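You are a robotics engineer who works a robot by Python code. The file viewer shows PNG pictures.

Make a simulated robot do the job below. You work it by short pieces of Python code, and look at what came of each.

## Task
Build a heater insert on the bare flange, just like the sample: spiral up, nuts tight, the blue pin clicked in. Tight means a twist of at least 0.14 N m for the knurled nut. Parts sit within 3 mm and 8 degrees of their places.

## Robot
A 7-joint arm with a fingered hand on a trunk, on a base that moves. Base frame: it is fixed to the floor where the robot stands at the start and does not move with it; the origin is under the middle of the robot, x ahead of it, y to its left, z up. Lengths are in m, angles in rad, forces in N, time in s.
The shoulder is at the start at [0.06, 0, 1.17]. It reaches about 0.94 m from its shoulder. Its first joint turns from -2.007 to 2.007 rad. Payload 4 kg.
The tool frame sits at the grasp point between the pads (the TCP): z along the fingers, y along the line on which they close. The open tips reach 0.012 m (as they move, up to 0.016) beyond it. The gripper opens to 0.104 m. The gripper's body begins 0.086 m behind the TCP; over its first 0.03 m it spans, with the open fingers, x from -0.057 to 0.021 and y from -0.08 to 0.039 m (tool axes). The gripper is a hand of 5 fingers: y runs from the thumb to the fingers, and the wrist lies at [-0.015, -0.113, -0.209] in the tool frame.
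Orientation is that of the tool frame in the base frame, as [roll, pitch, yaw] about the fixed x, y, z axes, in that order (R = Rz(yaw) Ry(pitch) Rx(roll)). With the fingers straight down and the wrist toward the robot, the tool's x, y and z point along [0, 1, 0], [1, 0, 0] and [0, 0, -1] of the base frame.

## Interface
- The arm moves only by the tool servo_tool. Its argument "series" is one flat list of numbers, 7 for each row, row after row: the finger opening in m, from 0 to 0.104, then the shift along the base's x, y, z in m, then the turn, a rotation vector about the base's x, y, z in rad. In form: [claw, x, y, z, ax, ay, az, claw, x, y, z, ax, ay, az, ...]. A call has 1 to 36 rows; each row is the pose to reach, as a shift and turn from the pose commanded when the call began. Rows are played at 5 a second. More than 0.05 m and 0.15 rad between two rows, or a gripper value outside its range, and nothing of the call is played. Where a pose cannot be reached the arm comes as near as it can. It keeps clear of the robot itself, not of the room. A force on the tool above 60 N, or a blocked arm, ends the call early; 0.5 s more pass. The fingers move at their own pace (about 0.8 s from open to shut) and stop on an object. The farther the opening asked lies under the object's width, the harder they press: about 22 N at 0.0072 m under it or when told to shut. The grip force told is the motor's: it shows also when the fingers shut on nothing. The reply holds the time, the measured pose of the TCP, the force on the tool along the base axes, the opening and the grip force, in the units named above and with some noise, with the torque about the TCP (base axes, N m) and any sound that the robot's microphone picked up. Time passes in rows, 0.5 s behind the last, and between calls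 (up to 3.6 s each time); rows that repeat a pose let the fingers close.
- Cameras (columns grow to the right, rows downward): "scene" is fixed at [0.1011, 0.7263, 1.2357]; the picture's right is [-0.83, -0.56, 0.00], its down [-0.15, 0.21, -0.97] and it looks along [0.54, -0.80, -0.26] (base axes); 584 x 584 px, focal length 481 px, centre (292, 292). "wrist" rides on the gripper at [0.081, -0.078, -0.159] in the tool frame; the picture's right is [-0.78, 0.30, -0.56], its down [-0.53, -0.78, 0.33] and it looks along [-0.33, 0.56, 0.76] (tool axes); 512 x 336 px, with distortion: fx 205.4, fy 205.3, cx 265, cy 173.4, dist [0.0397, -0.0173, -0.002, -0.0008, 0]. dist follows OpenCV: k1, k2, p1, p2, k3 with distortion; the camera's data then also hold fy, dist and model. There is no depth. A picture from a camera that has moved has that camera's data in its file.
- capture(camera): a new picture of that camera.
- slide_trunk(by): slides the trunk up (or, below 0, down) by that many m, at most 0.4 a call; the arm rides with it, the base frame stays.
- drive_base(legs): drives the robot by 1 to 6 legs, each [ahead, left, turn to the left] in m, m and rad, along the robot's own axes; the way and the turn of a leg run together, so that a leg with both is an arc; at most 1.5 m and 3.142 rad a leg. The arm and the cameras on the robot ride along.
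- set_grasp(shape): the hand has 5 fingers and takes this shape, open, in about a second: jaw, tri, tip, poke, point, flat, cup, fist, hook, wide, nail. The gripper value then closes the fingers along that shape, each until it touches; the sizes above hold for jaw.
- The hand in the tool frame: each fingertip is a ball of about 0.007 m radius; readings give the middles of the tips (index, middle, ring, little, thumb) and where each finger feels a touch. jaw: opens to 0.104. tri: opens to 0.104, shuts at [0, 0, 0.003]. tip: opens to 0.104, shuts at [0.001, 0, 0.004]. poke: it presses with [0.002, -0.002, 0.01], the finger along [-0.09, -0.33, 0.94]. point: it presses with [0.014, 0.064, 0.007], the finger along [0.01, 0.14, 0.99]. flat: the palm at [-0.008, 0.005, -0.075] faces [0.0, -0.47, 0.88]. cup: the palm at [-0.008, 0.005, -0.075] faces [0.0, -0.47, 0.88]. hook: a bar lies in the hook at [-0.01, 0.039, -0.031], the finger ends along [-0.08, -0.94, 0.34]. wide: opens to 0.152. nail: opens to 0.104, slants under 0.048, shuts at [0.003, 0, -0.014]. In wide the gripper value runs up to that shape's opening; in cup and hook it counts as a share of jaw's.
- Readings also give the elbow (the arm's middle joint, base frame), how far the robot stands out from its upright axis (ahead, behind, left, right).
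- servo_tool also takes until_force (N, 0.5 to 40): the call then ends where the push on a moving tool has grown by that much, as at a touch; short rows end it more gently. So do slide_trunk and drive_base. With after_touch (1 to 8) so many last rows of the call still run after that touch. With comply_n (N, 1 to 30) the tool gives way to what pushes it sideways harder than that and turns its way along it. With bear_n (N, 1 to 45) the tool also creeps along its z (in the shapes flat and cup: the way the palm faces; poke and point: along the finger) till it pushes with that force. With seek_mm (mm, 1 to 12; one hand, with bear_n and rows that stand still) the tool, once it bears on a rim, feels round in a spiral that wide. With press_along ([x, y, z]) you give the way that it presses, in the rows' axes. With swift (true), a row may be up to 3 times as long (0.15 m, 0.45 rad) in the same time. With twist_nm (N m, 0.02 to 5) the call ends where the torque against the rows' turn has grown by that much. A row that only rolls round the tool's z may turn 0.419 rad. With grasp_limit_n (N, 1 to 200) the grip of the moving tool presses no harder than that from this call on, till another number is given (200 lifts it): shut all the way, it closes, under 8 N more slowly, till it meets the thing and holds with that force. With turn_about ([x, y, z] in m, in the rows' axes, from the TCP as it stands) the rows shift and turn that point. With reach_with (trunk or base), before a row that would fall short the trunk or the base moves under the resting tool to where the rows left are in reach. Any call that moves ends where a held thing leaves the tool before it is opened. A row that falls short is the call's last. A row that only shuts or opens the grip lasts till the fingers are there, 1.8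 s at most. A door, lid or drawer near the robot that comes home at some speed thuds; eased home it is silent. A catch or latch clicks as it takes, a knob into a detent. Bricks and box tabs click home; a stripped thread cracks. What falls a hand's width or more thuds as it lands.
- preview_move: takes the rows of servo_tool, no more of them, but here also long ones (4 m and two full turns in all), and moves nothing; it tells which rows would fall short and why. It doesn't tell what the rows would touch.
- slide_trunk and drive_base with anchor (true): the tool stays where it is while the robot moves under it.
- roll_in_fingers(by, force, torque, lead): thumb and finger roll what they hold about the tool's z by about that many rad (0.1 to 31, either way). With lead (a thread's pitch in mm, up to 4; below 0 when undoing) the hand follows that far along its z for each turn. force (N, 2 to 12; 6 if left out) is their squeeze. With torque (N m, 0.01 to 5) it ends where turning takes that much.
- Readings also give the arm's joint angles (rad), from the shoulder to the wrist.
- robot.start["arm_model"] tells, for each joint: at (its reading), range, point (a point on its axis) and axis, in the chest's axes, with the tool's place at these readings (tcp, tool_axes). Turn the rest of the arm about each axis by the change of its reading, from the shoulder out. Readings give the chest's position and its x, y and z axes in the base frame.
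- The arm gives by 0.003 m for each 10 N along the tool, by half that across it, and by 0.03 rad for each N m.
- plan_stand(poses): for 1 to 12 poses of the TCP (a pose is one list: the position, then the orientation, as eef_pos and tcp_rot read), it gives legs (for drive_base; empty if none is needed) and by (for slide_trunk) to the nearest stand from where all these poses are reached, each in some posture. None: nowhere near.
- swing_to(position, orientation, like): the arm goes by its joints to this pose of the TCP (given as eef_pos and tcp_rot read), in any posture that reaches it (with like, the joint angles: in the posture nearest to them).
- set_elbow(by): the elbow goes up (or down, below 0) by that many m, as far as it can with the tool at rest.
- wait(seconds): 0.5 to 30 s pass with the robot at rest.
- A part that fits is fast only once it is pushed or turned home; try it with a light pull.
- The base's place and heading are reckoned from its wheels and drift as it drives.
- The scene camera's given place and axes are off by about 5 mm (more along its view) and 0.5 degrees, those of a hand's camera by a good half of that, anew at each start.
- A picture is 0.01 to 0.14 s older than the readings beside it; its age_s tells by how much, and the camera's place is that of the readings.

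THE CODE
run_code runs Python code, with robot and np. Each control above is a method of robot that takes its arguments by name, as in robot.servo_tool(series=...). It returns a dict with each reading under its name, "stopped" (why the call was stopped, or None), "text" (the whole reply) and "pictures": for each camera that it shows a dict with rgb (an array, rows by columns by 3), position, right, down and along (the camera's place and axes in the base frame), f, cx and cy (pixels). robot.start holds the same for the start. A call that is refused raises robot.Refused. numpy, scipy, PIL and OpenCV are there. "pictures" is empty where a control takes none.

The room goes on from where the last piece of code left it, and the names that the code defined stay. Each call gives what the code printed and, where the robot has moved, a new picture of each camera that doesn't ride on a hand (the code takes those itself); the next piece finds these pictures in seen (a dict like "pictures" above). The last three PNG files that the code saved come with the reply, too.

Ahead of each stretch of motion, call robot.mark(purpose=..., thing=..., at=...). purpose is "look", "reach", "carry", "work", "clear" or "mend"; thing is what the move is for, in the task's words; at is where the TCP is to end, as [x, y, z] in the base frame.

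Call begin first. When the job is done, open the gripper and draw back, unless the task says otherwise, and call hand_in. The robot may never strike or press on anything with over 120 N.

Request:
begin()

```text
The code runs in /workdir/runs/start0.
time_s: 0.0
eef_pos: [0.2594, -0.3125, 1.1604]
tcp_rot: [3.14, -0.001, 1.57]
wrist_force: [0.4, 0.8, -1.1]
wrist_torque: [0.02, 0.03, 0.01]
gripper_width: 0.1038
grasp_force: 0.0
shape: jaw
fingertips: [[0.0058, 0.0576, 0.0031], [-0.0114, 0.0589, 0.0044], [-0.0283, 0.0589, -0.0003], [-0.0433, 0.0569, -0.0189], [0.0005, -0.0585, 0.0022]]
joint angles: [1.257, 0.061, -0.065, 1.946, 0.728, 1.079, -1.658]
elbow: [0.0671, -0.0222, 1.5166]
trunk travel left (down, up): [-0.75, 0.24]
robot x, y, heading: [-0.0003, -0.0003, 0.006]
stands out: [0.335, 0.276, 0.276, 0.375]
chest position: [-0.0001, -0.0007, 1.1709]
chest axes: [[1.0, 0.0, -0.0003], [0.0, 1.0, 0.0001], [0.0003, -0.0001, 1.0]]
at 0 s; pictures: scene
```

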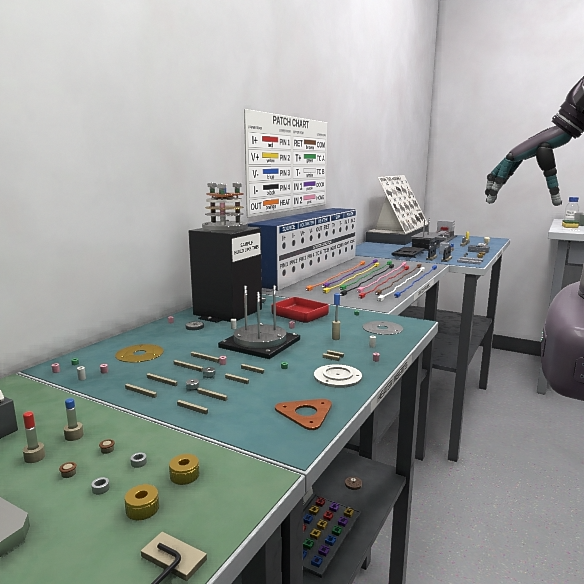

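```python
import numpy as np, cv2, json
from PIL import Image
s=robot.start
for k,v in s.items():
    if k!='pictures': print(k, v)
print(s['pictures'].keys())
p=s['pictures']['scene']
print({k:v for k,v in p.items() if k!='rgb'})
def crop(img,x0,y0,x1,y1,sc,name):
    c=cv2.resize(img[y0:y1,x0:x1],None,fx=sc,fy=sc,interpolation=cv2.INTER_CUBIC)
    Image.fromarray(c).save(name)
crop(p['rgb'],180,160,300,260,8,'a.png')
crop(p['rgb'],30,270,240,430,5,'b.png')
crop(p['rgb'],200,270,420,440,5,'c.png')
```

```text
stopped None
text time_s: 0.0
eef_pos: [0.2594, -0.3125, 1.1604]
tcp_rot: [3.14, -0.001, 1.57]
wrist_force: [0.4, 0.8, -1.1]
wrist_torque: [0.02, 0.03, 0.01]
gripper_width: 0.1038
grasp_force: 0.0
shape: jaw
fingertips: [[0.0058, 0.0576, 0.0031], [-0.0114, 0.0589, 0.0044], [-0.0283, 0.0589, -0.0003], [-0.0433, 0.0569, -0.0189], [0.0005, -0.0585, 0.0022]]
joint angles: [1.257, 0.061, -0.065, 1.946, 0.728, 1.079, -1.658]
elbow: [0.0671, -0.0222, 1.5166]
trunk travel left (down, up): [-0.75, 0.24]
robot x, y, heading: [-0.0003, -0.0003, 0.006]
stands out: [0.335, 0.276, 0.276, 0.375]
chest position: [-0.0001, -0.0007, 1.1709]
chest axes: [[1.0, 0.0, -0.0003], [0.0, 1.0, 0.0001], [0.0003, -0.0001, 1.0]]
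time_s 0.0
eef_pos [0.2594, -0.3125, 1.1604]
tcp_rot [3.14, -0.001, 1.57]
wrist_force [0.4, 0.8, -1.1]
wrist_torque [0.02, 0.03, 0.01]
gripper_width 0.1038
grasp_force 0.0
shape jaw
fingertips [[0.0058, 0.0576, 0.0031], [-0.0114, 0.0589, 0.0044], [-0.0283, 0.0589, -0.0003], [-0.0433, 0.0569, -0.0189], [0.0005, -0.0585, 0.0022]]
joint angles [1.257, 0.061, -0.065, 1.946, 0.728, 1.079, -1.658]
elbow [0.0671, -0.0222, 1.5166]
trunk travel left (down, up) [-0.75, 0.24]
robot x, y, heading [-0.0003, -0.0003, 0.006]
stands out [0.335, 0.276, 0.276, 0.375]
chest position [-0.0001, -0.0007, 1.1709]
chest axes [[1.0, 0.0, -0.0003], [0.0, 1.0, 0.0001], [0.0003, -0.0001, 1.0]]
arm_model {'at': [1.25611, 0.06178, -0.0637, 1.94657, 0.72745, 1.07844, -1.65754], 'range': [[-1.95477, 1.95477], [-0.31416, 2.70526], [-2.56563, 2.56563], [0.03491, 2.6529], [-2.86234, 2.86234], [-2.00713, 2.00713], [-3.00197, 3.00197]], 'point': [[0.0597, 0.0002, -0.0999], [0.0597, 0.0002, 0.0001], [0.0616, -0.006, 0.1049], [0.0663, -0.0203, 0.3495], [0.0913, -0.1186, 0.302], [0.1445, -0.3276, 0.2013], [0.1866, -0.3276, 0.1454]], 'axis': [[0.0003, -0.0001, -1.0], [0.9509, 0.3095, 0.0002], [0.0188, -0.0585, 0.9981], [0.9686, 0.2484, -0.0037], [0.2236, -0.8779, -0.4234], [0.7956, -0.0866, 0.5996], [0.6019, -0.0001, -0.7986]], 'slides': [False, False, False, False, False, False, False], 'tcp': [0.258, -0.3126, -0.0079], 'tool_axes': [[0.0, 1.0, -0.0001], [1.0, 0.0, 0.0001], [0.0001, -0.0001, -1.0]]}
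dict_keys(['scene', 'wrist'])
{'position': array([0.1011, 0.7263, 1.2357]), 'right': array([-0.8274, -0.5617,  0.    ]), 'down': array([-0.1459,  0.215 , -0.9657]), 'along': array([ 0.5424, -0.799 , -0.2598]), 'f': 481.0, 'cx': 292.0, 'cy': 292.0, 'age_s': 0.088}
at 0 s; pictures: a.png, b.png, c.png
```

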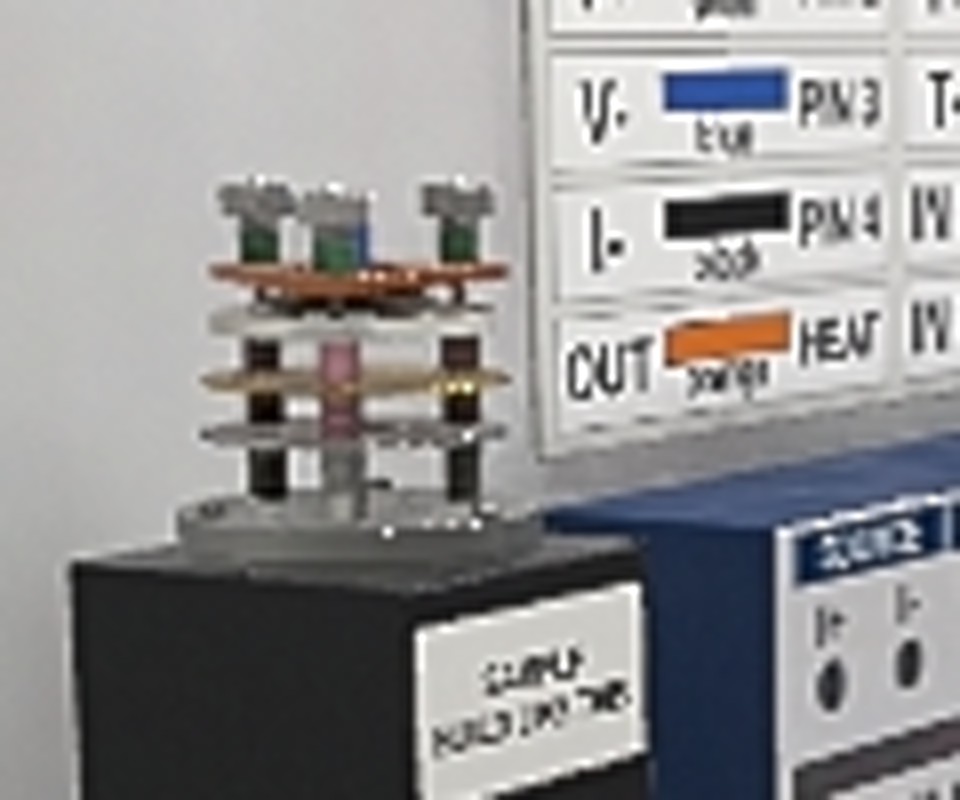

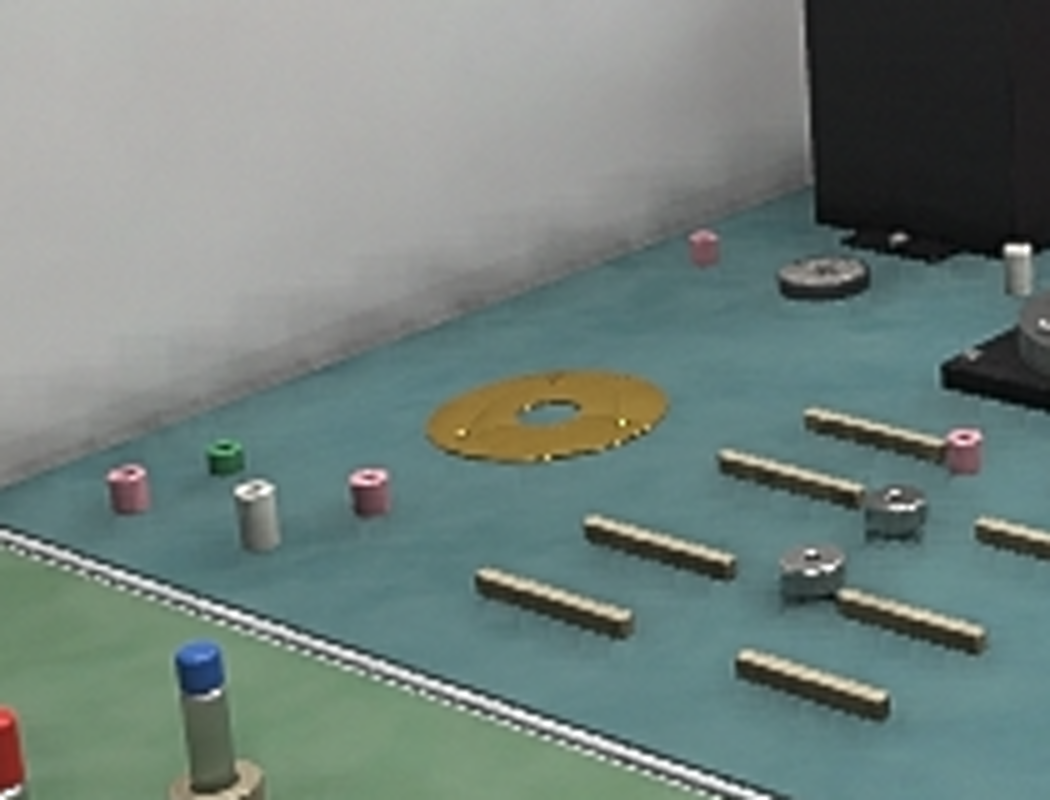

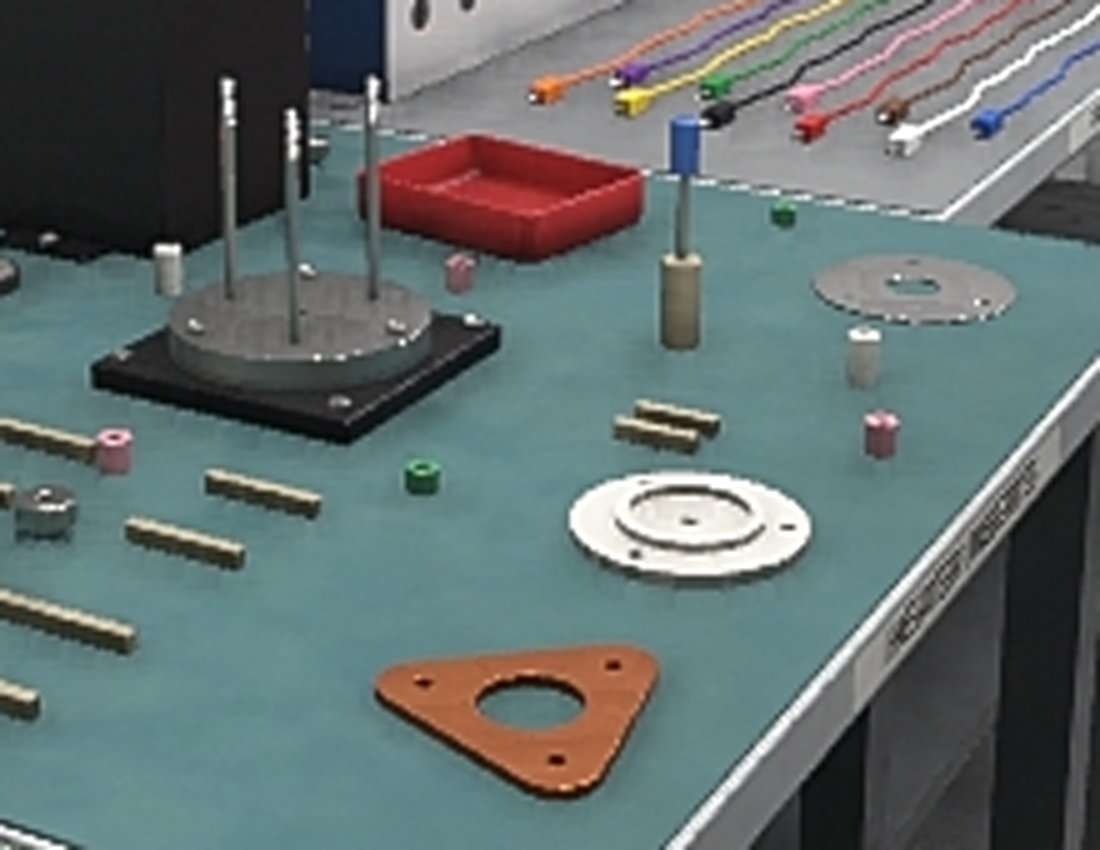

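```python
def cap(cam):
    r=robot.capture(camera=cam)
    return r['pictures'][cam]
r=robot.capture(camera='wrist'); print(r.keys()); print(r['text'])
w=r['pictures']['wrist']; print({k:v for k,v in w.items() if k!='rgb'})
Image.fromarray(cv2.resize(w['rgb'],None,fx=2,fy=2,interpolation=cv2.INTER_CUBIC)).save('w.png')
ims=[cap('scene') for i in range(12)]
print([ (i['position']) for i in ims[:3]])
S0=np.mean([i['rgb'].astype(float) for i in ims],0)
S0u=S0.clip(0,255).astype(np.uint8)
sc0=ims[0]
crop(S0u,195,170,255,240,14,'a.png')
Image.fromarray(cv2.resize(S0u,None,fx=2,fy=2,interpolation=cv2.INTER_CUBIC)).save('b.png')
```

```text
dict_keys(['stopped', 'text', 'taken', 'pictures'])
taken
{'position': array([ 0.1805, -0.2315,  1.322 ]), 'right': array([ 0.2962, -0.7764,  0.5563]), 'down': array([-0.7777, -0.5342, -0.3315]), 'along': array([ 0.5545, -0.3344, -0.7621]), 'f': 205.4, 'cx': 265.0, 'cy': 173.4, 'fy': 205.3, 'dist': array([ 0.0397, -0.0173, -0.002 , -0.0008,  0.    ]), 'model': 'radial', 'age_s': 0.089}
[array([0.1011, 0.7263, 1.2357]), array([0.1011, 0.7263, 1.2357]), array([0.1011, 0.7263, 1.2357])]
at 0 s; pictures: w.png, a.png, b.png
```

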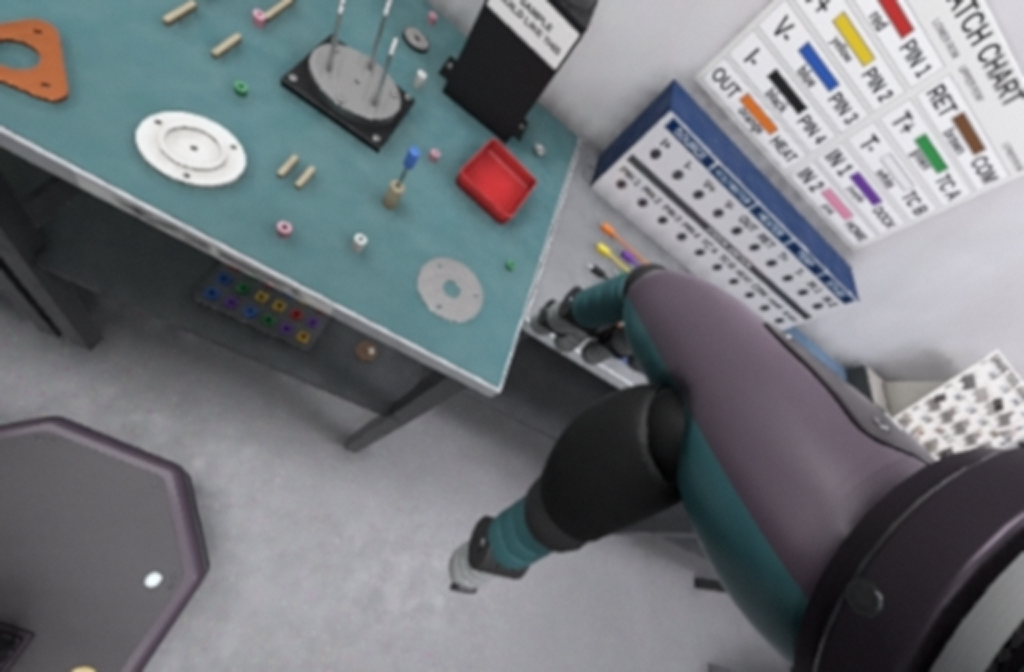

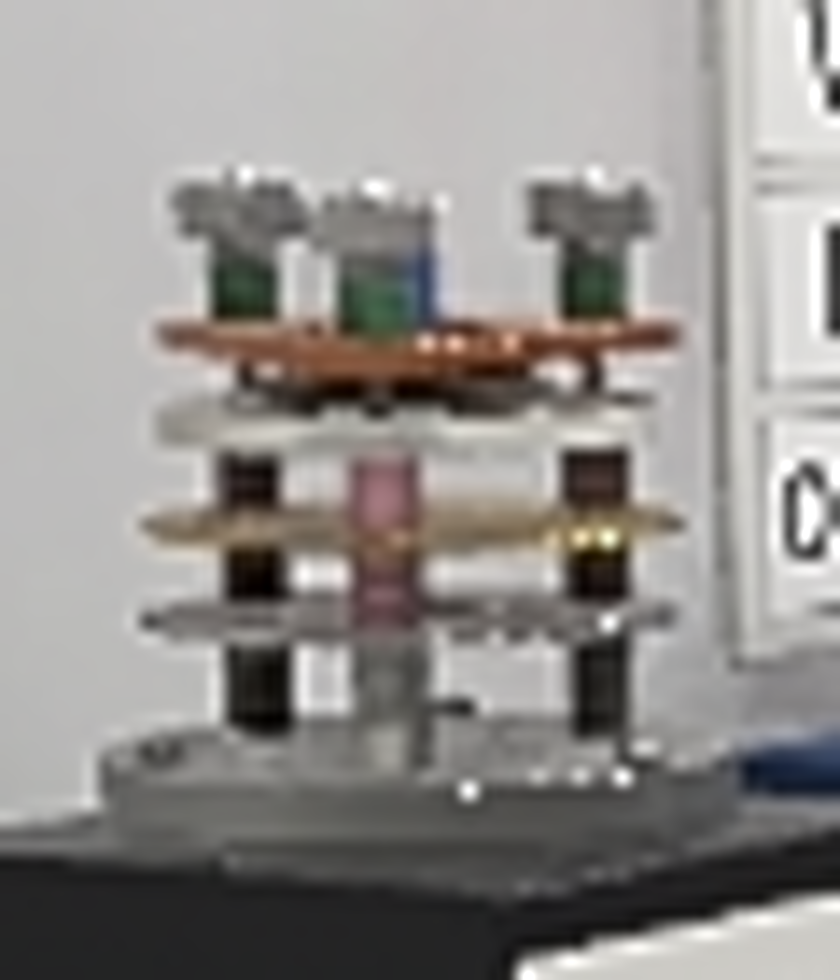

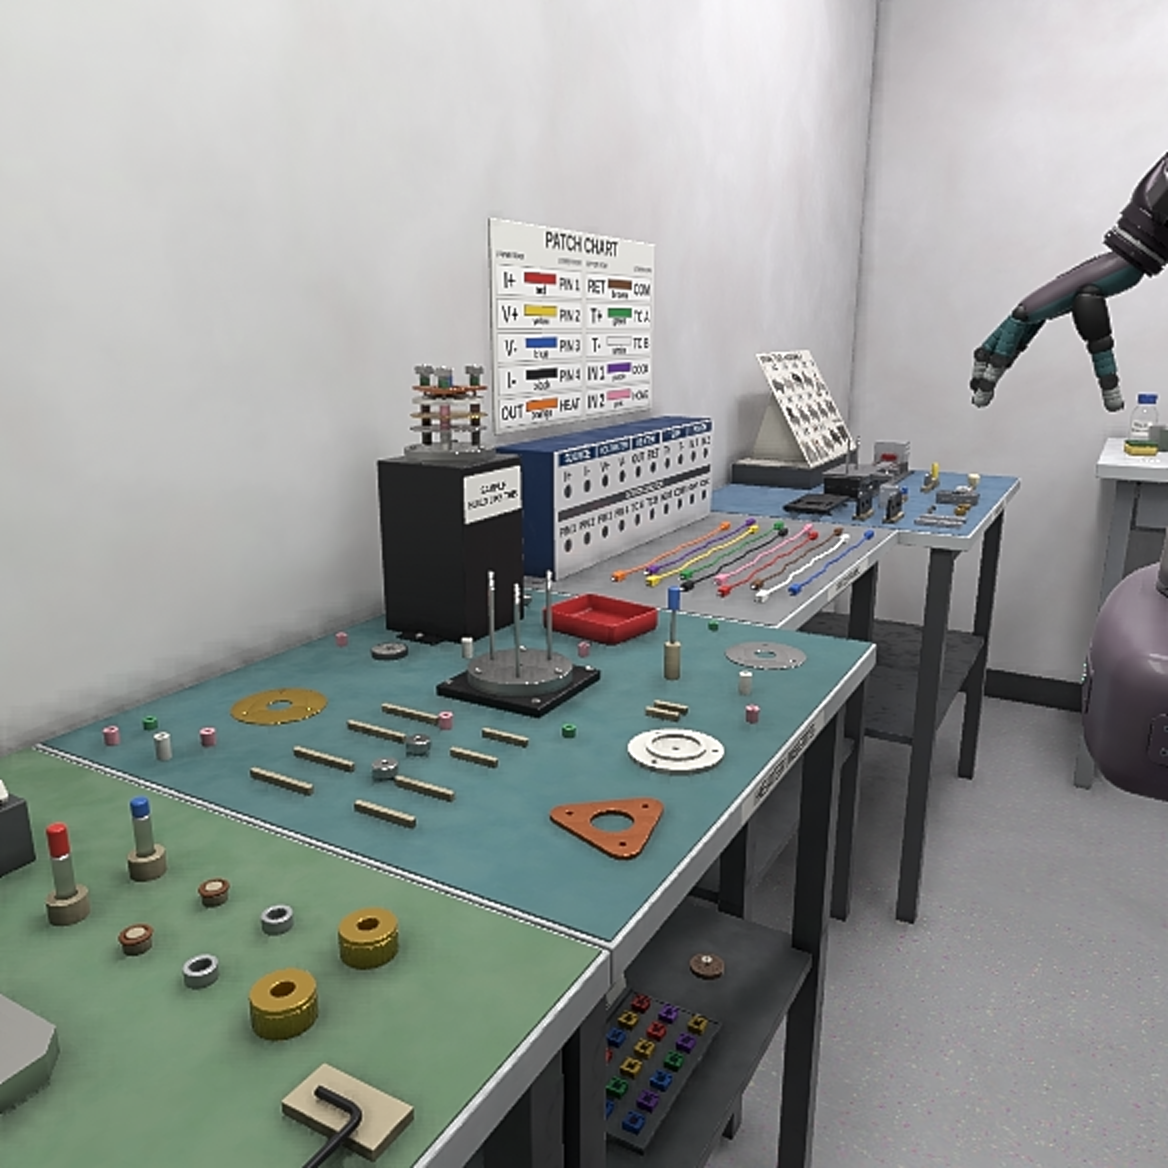

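```python
def ray(c,u,v):
    if 'dist' in c and c.get('dist') is not None:
        K=np.array([[c['f'],0,c['cx']],[0,c.get('fy',c['f']),c['cy']],[0,0,1.]])
        x,y=cv2.undistortPointsIter(np.array([[[u,v]]],float),K,np.array(c['dist'],float),None,None,(3,50,1e-9))[0,0] if hasattr(cv2,'undistortPointsIter') else cv2.undistortPoints(np.array([[[u,v]]],float),K,np.array(c['dist'],float))[0,0]
    else:
        x=(u-c['cx'])/c['f']; y=(v-c['cy'])/c['f']
    d=x*np.array(c['right'])+y*np.array(c['down'])+np.array(c['along'])
    return np.array(c['position'],float), d/np.linalg.norm(d)
def proj(c,P):
    P=np.atleast_2d(np.array(P,float))-np.array(c['position'])
    X=np.stack([P@c['right'],P@c['down'],P@c['along']],1)
    x=X[:,0]/X[:,2]; y=X[:,1]/X[:,2]
    if c.get('dist') is not None:
        k1,k2,p1,p2,k3=c['dist']; r2=x*x+y*y; k=1+k1*r2+k2*r2*r2+k3*r2**3
        x,y=x*k+2*p1*x*y+p2*(r2+2*x*x), y*k+p1*(r2+2*y*y)+2*p2*x*y
    return np.stack([c['cx']+c['f']*x,c['cy']+c.get('fy',c['f'])*y],1)
def onz(c,u,v,z):
    o,d=ray(c,u,v); return o+d*(z-o[2])/d[2]
def tri(obs):
    A=np.zeros((3,3));b=np.zeros(3);R=[]
    for c,u,v in obs:
        o,d=ray(c,u,v);M=np.eye(3)-np.outer(d,d);A+=M;b+=M@o;R.append((o,M))
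    P=np.linalg.solve(A,b)
    return P,[float(np.linalg.norm(M@(P-o))) for o,M in R]
np.set_printoptions(precision=4,suppress=True,linewidth=150)
w0=w
prs={'white':((675,748),(194,148)),'steel':((765,653),(452,288)),'green1':((569,728),(241,87)),'green2':((713,624),(510,265)),'pink':((752,708),(284,228)),'whsp':((745,675),(360,239)),'pin':((674,589),(413,151)),'heater':((389,649),(416,38)),'corner':((875,645),(498,390)),'rod1':((490,572),(393,40)),'nut3':((527,599),(540,149))}
for k,(a,b) in prs.items():
    print(k,*tri([(sc0,a[0]/2,a[1]/2),(w0,b[0]/2,b[1]/2)]))
```

```text
white [0.4861 0.0064 0.8593] [0.0032676618176054597, 0.0032676618176055564]
steel [ 0.5304 -0.2945  0.8563] [0.003093530280092993, 0.003093530280092909]
green1 [0.5906 0.028  0.8617] [0.002462899803572753, 0.002462899803572926]
green2 [ 0.6293 -0.3536  0.8594] [0.0032709026325390632, 0.0032709026325388716]
pink [ 0.46   -0.1047  0.8665] [0.003954782137230796, 0.003954782137230534]
whsp [ 0.4993 -0.1703  0.8733] [0.003004597448644169, 0.0030045974486440363]
pin [ 0.5862 -0.166   0.956 ] [0.002677423890267268, 0.002677423890267061]
heater [ 0.9054 -0.0451  0.8603] [0.001854561762083521, 0.0018545617620836594]
corner [ 0.4366 -0.417   0.8502] [0.0032581492395592875, 0.0032581492395593746]
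rod1 [ 0.7469 -0.061   0.9587] [0.020108149669130014, 0.020108149669130077]
nut3 [ 0.9013 -0.308   0.8638] [0.001315434582367317, 0.0013154345823672405]
at 0 s; pictures: none, as the robot has not moved
```

```python
def ortho(c,img,z,x0,x1,y0,y1,res,grid=0.05):
    # picture: up = +x, left = +y
    xs=np.arange(x1,x0,-res); ys=np.arange(y1,y0,-res)
    Y,X=np.meshgrid(ys,xs)
    P=np.stack([X.ravel(),Y.ravel(),np.full(X.size,z)],1)
    uv=proj(c,P).astype(np.float32)
    bad=((P-c['position'])@c['along'])<0.01
    uv[bad]=-100
    o=cv2.remap(img,uv[:,0].reshape(X.shape),uv[:,1].reshape(X.shape),cv2.INTER_CUBIC)
    o=np.ascontiguousarray(o)
    if grid:
        for gx in np.arange(np.ceil(x0/grid)*grid,x1,grid):
            r=int(round((x1-gx)/res)); cv2.line(o,(0,r),(12,r),(255,255,0),1); cv2.putText(o,'%.3f'%gx,(14,r+4),0,0.4,(255,255,0),1)
        for gy in np.arange(np.ceil(y0/grid)*grid,y1,grid):
            cc=int(round((y1-gy)/res)); cv2.line(o,(cc,0),(cc,12),(255,255,0),1); cv2.putText(o,'%.3f'%gy,(cc-18,24),0,0.4,(255,255,0),1)
    return o
Image.fromarray(ortho(sc0,S0u,0.853,0.38,1.08,-0.48,0.36,0.0007)).save('a.png')
Image.fromarray(ortho(w0,w0['rgb'],0.853,0.38,1.08,-0.48,0.36,0.0007)).save('b.png')
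for k,(u,v,z) in dict(pinkA=(111,730,.866),greenA=(150,719,.861),whiteA=(163,735,.873),pinkB=(208,731,.866),gold=(279,706,.853),pinkC=(342,635,.866),heater=(389,649,.86),whiteB=(467,640,.873),pinkD=(446,715,.866),nut1=(418,739,.864),nut2=(385,762,.864),pinkE=(584,645,.866),orange=(612,820,.857),flange=(520,668,.875),sample=(447,448,1.07)).items():
    print(k,onz(sc0,u/2,v/2,z))
```

```text
pinkA [0.9445 0.2803 0.866 ]
greenA [0.9496 0.2378 0.861 ]
whiteA [0.8784 0.2683 0.873 ]
pinkB [0.8666 0.2302 0.866 ]
gold [0.8882 0.132  0.853 ]
pinkC [ 0.9841 -0.042   0.866 ]
heater [ 0.9105 -0.0488  0.86  ]
whiteB [ 0.8294 -0.098   0.873 ]
pinkD [0.7069 0.0752 0.866 ]
nut1 [0.6932 0.1291 0.864 ]
nut2 [0.6831 0.1812 0.864 ]
pinkE [ 0.7151 -0.1781  0.866 ]
orange [0.469  0.1449 0.857 ]
flange [ 0.714  -0.0523  0.875 ]
sample [ 1.0163 -0.281   1.07  ]
at 0 s; pictures: a.png, b.png
```

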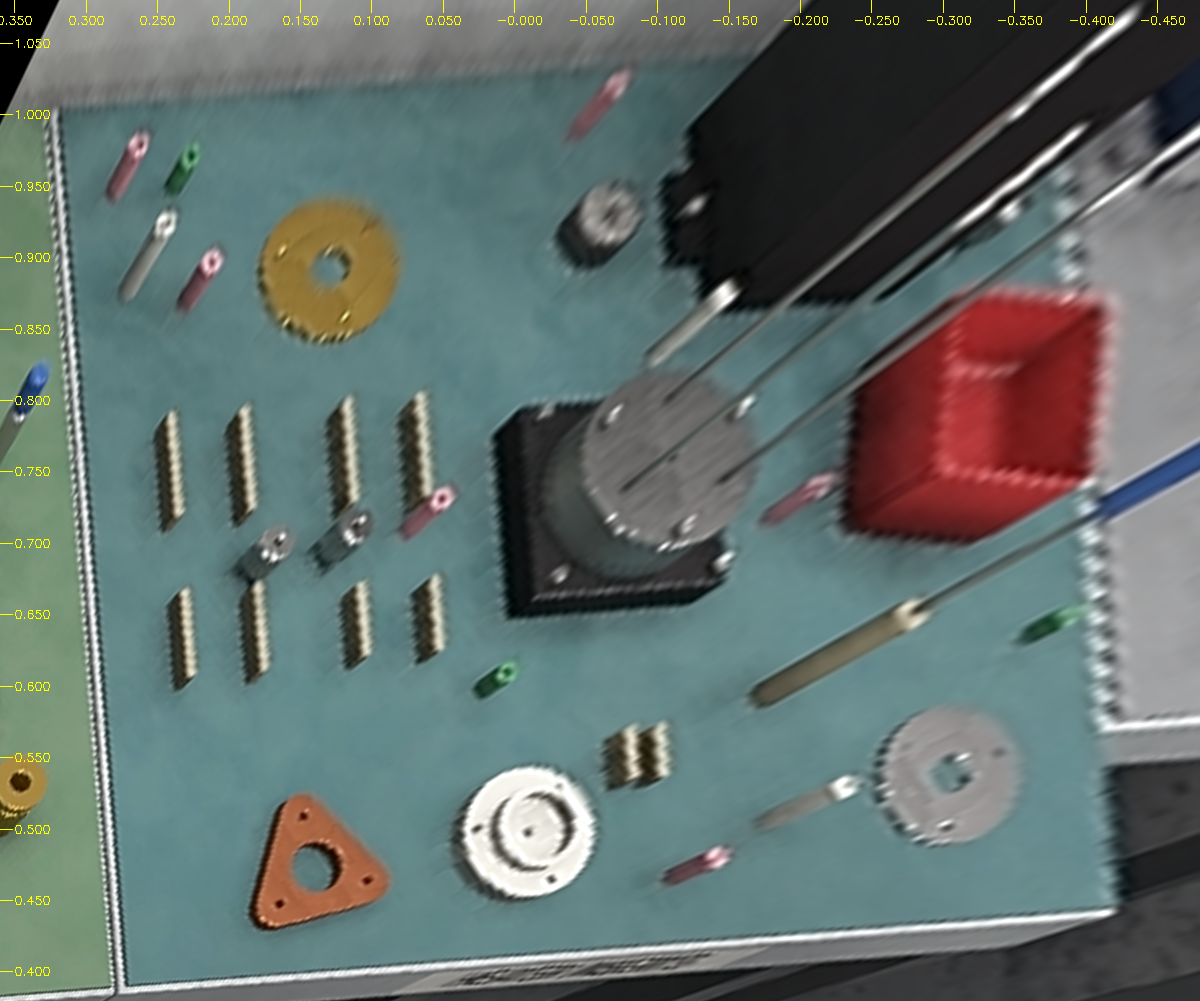

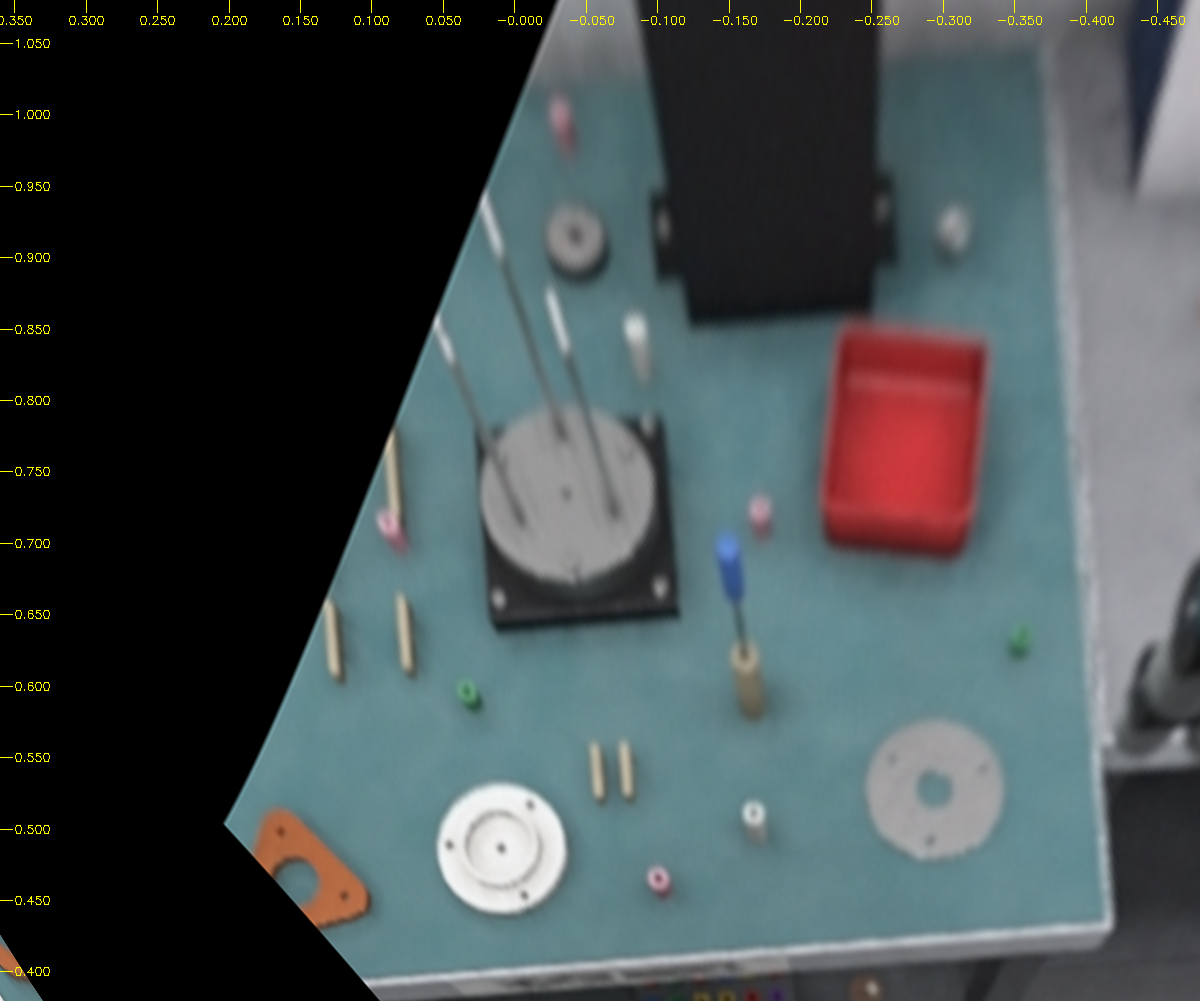

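```python
print('disc on shelf',*tri([(sc0,707/2,962/2),(w0,367/2,350/2)]))
print('leg foot R',onz(w0,350/2,448/2,0), 'leg foot L', onz(w0,95/2,346/2,0),onz(w0,55/2,335/2,0))
zs=tri([(sc0,707/2,962/2),(w0,367/2,350/2)])[0][2]-0.01
print('shelf corner',onz(sc0,812/2,955/2,zs),onz(sc0,745/2,1075/2,zs),onz(w0,385/2,412/2,zs),onz(w0,60/2,272/2,zs))
print('table edge',onz(sc0,610/2,945/2,.853),onz(sc0,875/2,645/2,.853),onz(w0,498/2,390/2,.853),onz(w0,0/2,128/2,.853))
for z in (0.2,0.25,0.3,0.35):
    print(z,[onz(w0,u/2,v/2,z)[:2] for u,v in [(55,418),(185,468),(208,570)]])
from scipy.spatial.transform import Rotation as Rot
def Rdown(yaw=0.,tilt=0.):
    # yaw: heading of tool y (thumb->fingers) in the base; tilt>0: fingers point away from the wrist
    R0=np.array([[0,1,0],[1,0,0],[0,0,-1.]]).T
    return Rot.from_euler('z',yaw).as_matrix()@Rot.from_euler('y',-tilt).as_matrix()@R0
def rpy(R): return Rot.from_matrix(R).as_euler('xyz')
def pose(p,yaw=0,tilt=0): return [float(x) for x in list(p)+list(rpy(Rdown(yaw,tilt)))]
P=[pose([0.984,-0.042,.855],0),pose([0.9445,0.28,.855],0.35),pose([0.90,-0.308,.855],-0.35),pose([0.46,-0.105,.855],0),pose([0.469,0.145,.855],0.3),pose([0.714,-0.04,1.0],0)]
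r=robot.plan_stand(poses=P); print(r['text'])
for p_ in P: print(robot.plan_stand(poses=[p_])['text'])
```

```text
disc on shelf [ 0.5741 -0.2607  0.4324] [0.003203700128123255, 0.003203700128123058]
leg foot R [ 0.4674 -0.3875  0.    ] leg foot L [0.4262 0.2308 0.    ] [0.4106 0.2996 0.    ]
shelf corner [ 0.4742 -0.3662  0.4224] [ 0.4571 -0.1201  0.4224] [ 0.4723 -0.362   0.4224] [0.4254 0.1931 0.4224]
table edge [0.3873 0.2751 0.853 ] [ 0.4383 -0.4125  0.853 ] [ 0.4315 -0.4158  0.853 ] [0.3921 0.1042 0.853 ]
0.2 [array([0.2475, 0.1175]), array([ 0.2527, -0.1046]), array([ 0.1079, -0.2513])]
0.25 [array([0.2445, 0.1019]), array([ 0.2495, -0.1103]), array([ 0.1112, -0.2504])]
0.3 [array([0.2415, 0.0864]), array([ 0.2463, -0.1159]), array([ 0.1144, -0.2495])]
0.35 [array([0.2386, 0.0708]), array([ 0.2431, -0.1216]), array([ 0.1176, -0.2486])]
legs: [[0.3, -0.075, 0.0]]
by: 0.2
legs: [[0.3, -0.075, 0.0]]
by: 0.0
legs: [[0.375, -0.075, 0.0]]
by: 0.0
legs: [[0.225, -0.075, 0.0]]
by: 0.0
legs: []
by: 0.0
legs: []
by: 0.0
legs: []
by: 0.0
at 0 s; pictures: scene
```

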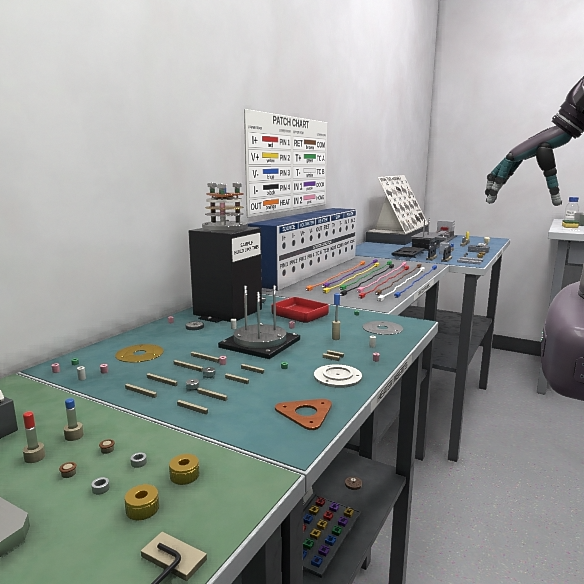

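```python
AM=robot.start['arm_model']
q0=np.array(AM['at']); PT=np.array(AM['point']); AX=np.array(AM['axis']); AX/=np.linalg.norm(AX,axis=1)[:,None]
QR=np.array(AM['range']); TCP0=np.array(AM['tcp']); RT0=np.array(AM['tool_axes']).T
def fk(q,full=False):
    R=np.eye(3);t=np.zeros(3);pts=[];axs=[]
    for i in range(7):
        pts.append(R@PT[i]+t);axs.append(R@AX[i])
        Ri=Rot.from_rotvec(AX[i]*(q[i]-q0[i])).as_matrix()
        t=t+R@(PT[i]-Ri@PT[i]);R=R@Ri
    if full: return R@TCP0+t,R@RT0,np.array(pts),np.array(axs)
    return R@TCP0+t,R@RT0
def ik(p,R,chest,qs,it=80):
    q=np.array(qs,float);p=np.array(p)-np.array(chest)
    for k in range(it):
        t,Rc,pts,axs=fk(q,True)
        e=np.r_[p-t,0.3*Rot.from_matrix(R@Rc.T).as_rotvec()]
        if np.linalg.norm(e)<2e-4: break
        J=np.vstack([np.cross(axs,t-pts).T,0.3*axs.T])
        dq=J.T@np.linalg.solve(J@J.T+1e-4*np.eye(6),e)
        m=np.abs(dq).max()
        if m>0.25: dq*=0.25/m
        q=np.clip(q+dq,QR[:,0]+0.03,QR[:,1]-0.03)
    return q,np.linalg.norm(e)
print(fk(q0))
# sample box
b=onz(sc0,462/2,641/2,.853);print('box near corner',b, onz(sc0,387/2,626/2,.853))
o,d=ray(sc0,464/2,471/2); t=(b[:2]-o[:2])@d[:2]/(d[:2]@d[:2]); top=o+d*t; print(top)
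print([onz(sc0,u/2,v/2,top[2]) for u,v in [(378,460),(520,455)]])
cen=np.array([0.92,-0.185])
for nm,(u,v) in dict(flbot=(225,230.5),fltop=(225,224.5),steel=(224.5,214),gold=(224.5,207.3),white=(224,200),orange=(225,194.3),nuttop=(224,183)).items():
    o,d=ray(sc0,u,v); t=(cen-o[:2])@d[:2]/(d[:2]@d[:2]); print(nm,o+d*t)
def rows_to(dp,rv=(0,0,0),w=0.05): return [w,*map(float,dp),*map(float,rv)]
e=np.array(robot.start['eef_pos'])
for tgt in ([0.7,-0.04,0.86],[0.8,-0.04,.86],[0.84,-0.04,.86],[0.3,0,.86]):
    print(tgt,robot.preview_move(series=rows_to(np.array(tgt)-e))['text'])
```

```text
(array([ 0.258 , -0.3126, -0.0079]), array([[ 0.    ,  1.    ,  0.0001],
       [ 1.    ,  0.    , -0.0001],
       [-0.0001,  0.0001, -1.    ]]))
box near corner [ 0.8721 -0.1369  0.853 ] [ 0.9952 -0.1287  0.853 ]
[ 0.8651 -0.1431  1.067 ]
[array([ 1.0217, -0.1545,  1.067 ]), array([ 0.9   , -0.2972,  1.067 ])]
flbot [ 0.9226 -0.1826  1.0701]
fltop [ 0.9222 -0.183   1.0852]
steel [ 0.9225 -0.1828  1.1114]
gold [ 0.922  -0.1832  1.128 ]
white [ 0.9224 -0.1828  1.146 ]
orange [ 0.9202 -0.1848  1.1598]
nuttop [ 0.9213 -0.1838  1.1872]
[0.7, -0.04, 0.86] every row is in reach
fingertips at the last pose, as now bent (base frame): [[0.757, -0.034, 0.858], [0.758, -0.051, 0.857], [0.758, -0.068, 0.861], [0.756, -0.083, 0.88], [0.64, -0.04, 0.859]]
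[0.8, -0.04, 0.86] every row is in reach
fingertips at the last pose, as now bent (base frame): [[0.857, -0.034, 0.858], [0.858, -0.051, 0.857], [0.858, -0.068, 0.861], [0.856, -0.083, 0.88], [0.74, -0.04, 0.859]]
[0.84, -0.04, 0.86] every row is in reach
fingertips at the last pose, as now bent (base frame): [[0.897, -0.034, 0.858], [0.898, -0.051, 0.857], [0.898, -0.068, 0.861], [0.896, -0.083, 0.88], [0.78, -0.04, 0.859]]
[0.3, 0, 0.86] would fall short: row 1 (row 1: joint 4 at its end (1 is at the shoulder); short by 0.146 m and 0.0 rad; the last pose is in reach with the trunk moved by 0.15 m; with reach_with the robot looks for a place from which the rows are in reach)
fingertips at the last pose, as now bent (base frame): [[0.357, 0.006, 0.858], [0.358, -0.011, 0.857], [0.358, -0.028, 0.861], [0.356, -0.043, 0.88], [0.24, 0.0, 0.859]]
at 0 s; pictures: scene
```

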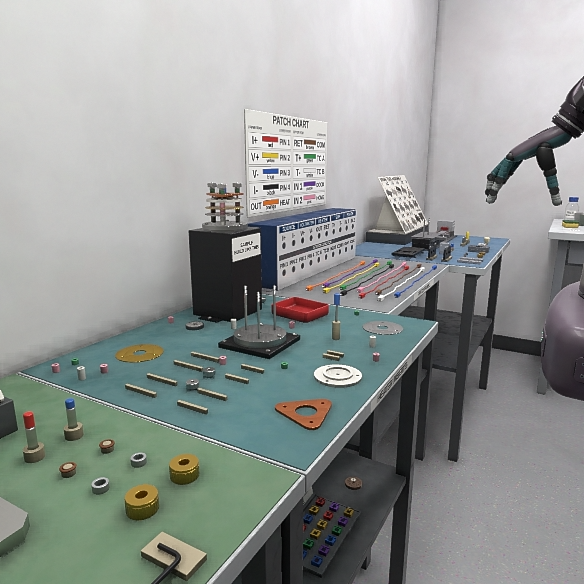

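```python
R_start=Rot.from_euler('xyz',robot.start['tcp_rot']).as_matrix()
def prev(poses,cur_p,cur_R,w=0.03):
    s=[]
    for p,R in poses:
        s+=rows_to(np.array(p)-cur_p,Rot.from_matrix(R@cur_R.T).as_rotvec(),w)
    return robot.preview_move(series=s)['text'].split('\n')[0]
tg=dict(pinkC=(0.984,-0.042,0.),pinkA=(0.9445,0.28,0.38),greenA=(0.95,0.238,0.33),nut3=(0.901,-0.308,-0.4),pinkF=(0.46,-0.105,0),pinkF2=(0.46,-0.105,-0.8),pinkF3=(0.46,-0.105,0.8),white=(0.486,0.006,0),white2=(0.486,0.006,0.8),white3=(0.486,0.006,-0.8),orange=(0.469,0.145,0.3),whC=(0.499,-0.17,0))
for b in [(0.14,0.),(0.17,0.0)]:
    print(b)
    for k,(x,y,yw) in tg.items():
        print('  ',k,prev([((0.55,-0.05,1.05),Rdown()),((x-b[0],y-b[1],0.96),Rdown(yw)),((x-b[0],y-b[1],0.845),Rdown(yw))],e,R_start)[:230])
```

```text
(0.14, 0.0)
   pinkC every row is in reach
   pinkA every row is in reach
   greenA every row is in reach
   nut3 every row is in reach
   pinkF every row is in reach
   pinkF2 every row is in reach
   pinkF3 every row is in reach
   white every row is in reach
   white2 every row is in reach
   white3 every row is in reach
   orange every row is in reach
   whC every row is in reach
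(0.17, 0.0)
   pinkC every row is in reach
   pinkA every row is in reach
   greenA every row is in reach
   nut3 every row is in reach
   pinkF would fall short: row 3 (row 3: the arm would meet the robot's body; short by 0.059 m and 0.0 rad; the last pose is in reach with the trunk moved by -0.1 m; with reach_with the robot looks for a place from which the rows are in re
   pinkF2 would fall short: row 2, 3 (row 2: joint 4 at its end (1 is at the shoulder); short by 0.03 m and 0.087 rad; the last pose is in reach with the trunk moved by 0.1 m; with reach_with the robot looks for a place from which the rows 
   pinkF3 every row is in reach
   white would fall short: row 2, 3 (row 2: joint 4 at its end (1 is at the shoulder); short by 0.026 m and 0.0 rad; the last pose is in reach with the trunk moved by 0.1 m; with reach_with the robot looks for a place from which the rows a
   white2 every row is in reach
   white3 every row is in reach
   orange would fall short: row 3 (row 3: the arm would meet the robot's body; short by 0.037 m and 0.0 rad; the last pose is in reach with the trunk moved by -0.05 m; with reach_with the robot looks for a place from which the rows are in r
   whC every row is in reach
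at 0 s; pictures: scene
```

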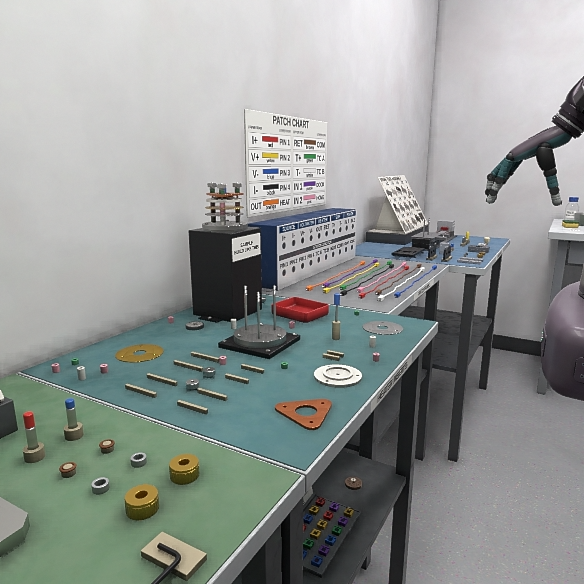

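```python
for b in [(0.12,0.),(0.13,0.0),(0.15,0.0)]:
    print(b)
    for k,(x,y,yw) in tg.items():
        t=prev([((0.55,-0.05,1.05),Rdown()),((x-b[0],y-b[1],0.96),Rdown(yw)),((x-b[0],y-b[1],0.845),Rdown(yw))],e,R_start)[:130]
        if 'every' not in t: print('  ',k,t)
ws=[cap('wrist') for i in range(6)]
for c in ws: print(c['position'],c['along'],c['right'],c['age_s'])
print(np.std([c['rgb'].astype(float) for c in ws],0).mean())
```

```text
(0.12, 0.0)
   pinkA would fall short: row 3 (row 3: joint 4 at its end (1 is at the shoulder); short by 0.058 m and 0.0 rad; the last pose is in reach
(0.13, 0.0)
(0.15, 0.0)
   pinkF would fall short: row 3 (row 3: the arm would meet the robot's body; short by 0.034 m and 0.0 rad; the last pose is in reach with 
   pinkF2 would fall short: row 2 (row 2: joint 4 at its end (1 is at the shoulder); short by 0.004 m and 0.0 rad; another posture of the ar
   white would fall short: row 2 (row 2: joint 4 at its end (1 is at the shoulder); short by 0.004 m and 0.0 rad; another posture of the ar
[ 0.1805 -0.2315  1.322 ] [ 0.5545 -0.3344 -0.7621] [ 0.2962 -0.7764  0.5563] 0.089
[ 0.1805 -0.2315  1.322 ] [ 0.5545 -0.3344 -0.7621] [ 0.2962 -0.7764  0.5563] 0.089
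[ 0.1805 -0.2315  1.322 ] [ 0.5545 -0.3344 -0.7621] [ 0.2962 -0.7764  0.5563] 0.089
[ 0.1805 -0.2315  1.322 ] [ 0.5545 -0.3344 -0.7621] [ 0.2962 -0.7764  0.5563] 0.089
[ 0.1805 -0.2315  1.322 ] [ 0.5545 -0.3344 -0.7621] [ 0.2962 -0.7764  0.5563] 0.089
[ 0.1805 -0.2315  1.322 ] [ 0.5545 -0.3344 -0.7621] [ 0.2962 -0.7764  0.5563] 0.089
4.313708140404912
at 0 s; pictures: scene
```

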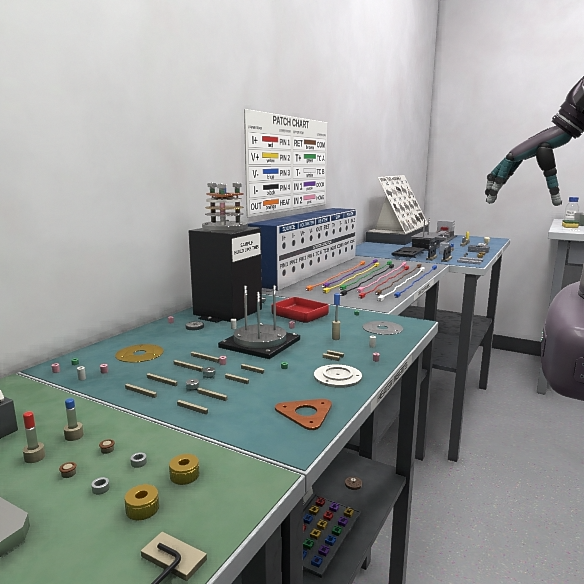

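```python
def capavg(cam='wrist',n=8):
    cs=[cap(cam) for i in range(n)]
    c=dict(cs[-1]); c['f32']=np.mean([x['rgb'].astype(np.float32) for x in cs],0); c['rgb']=c['f32'].round().clip(0,255).astype(np.uint8)
    for k in ('position','right','down','along'): c[k]=np.mean([x[k] for x in cs],0)
    return c
W0=capavg()
robot.mark(purpose='reach',thing='white spacer',at=[0.395,-0.3125,1.16])
r=robot.drive_base(legs=[[0.135,0,0]]); print(r['text'])
r=robot.set_grasp(shape='tip'); print(r['text'])
W1=capavg()
def show(c,name='w.png',sc=2): Image.fromarray(cv2.resize(c['rgb'],None,fx=sc,fy=sc,interpolation=cv2.INTER_CUBIC)).save(name)
show(W1)
```

```text
time_s: 1.7
eef_pos: [0.3943, -0.3132, 1.1611]
tcp_rot: [-3.141, -0.001, 1.57]
wrist_force: [0.5, -0.2, 0.0]
wrist_torque: [-0.01, -0.01, 0.01]
gripper_width: 0.1037
grasp_force: 0.1
shape: jaw
fingertips: [[0.0058, 0.0576, 0.0031], [-0.0114, 0.0589, 0.0044], [-0.0283, 0.0589, -0.0003], [-0.0433, 0.0569, -0.0189], [0.0005, -0.0585, 0.0022]]
joint angles: [1.257, 0.061, -0.063, 1.946, 0.728, 1.079, -1.656]
elbow: [0.2003, -0.0213, 1.5187]
trunk travel left (down, up): [-0.75, 0.24]
robot x, y, heading: [0.1357, -0.0012, 0.004]
stands out: [0.335, 0.276, 0.276, 0.375]
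chest position: [0.1367, -0.001, 1.1701]
chest axes: [[1.0, 0.0003, -0.0005], [-0.0003, 1.0, 0.0002], [0.0005, -0.0002, 1.0]]
time_s: 2.6
eef_pos: [0.3941, -0.3133, 1.1613]
tcp_rot: [3.14, -0.001, 1.57]
wrist_force: [0.4, 0.1, 0.8]
wrist_torque: [0.02, -0.01, -0.02]
gripper_width: 0.1034
grasp_force: 0.1
shape: tip
fingertips: [[0.001, 0.0586, 0.0031], [-0.0087, -0.0035, -0.0412], [-0.0252, -0.0083, -0.0508], [-0.0377, -0.009, -0.0551], [0.0005, -0.0585, 0.0022]]
joint angles: [1.257, 0.061, -0.065, 1.946, 0.728, 1.079, -1.658]
elbow: [0.2003, -0.0213, 1.5187]
trunk travel left (down, up): [-0.75, 0.24]
robot x, y, heading: [0.136, -0.0012, 0.004]
stands out: [0.326, 0.276, 0.276, 0.375]
chest position: [0.1366, -0.001, 1.1701]
chest axes: [[1.0, 0.0003, -0.0003], [-0.0003, 1.0, 0.0001], [0.0003, -0.0001, 1.0]]
at 3 s; pictures: scene, w.png
```

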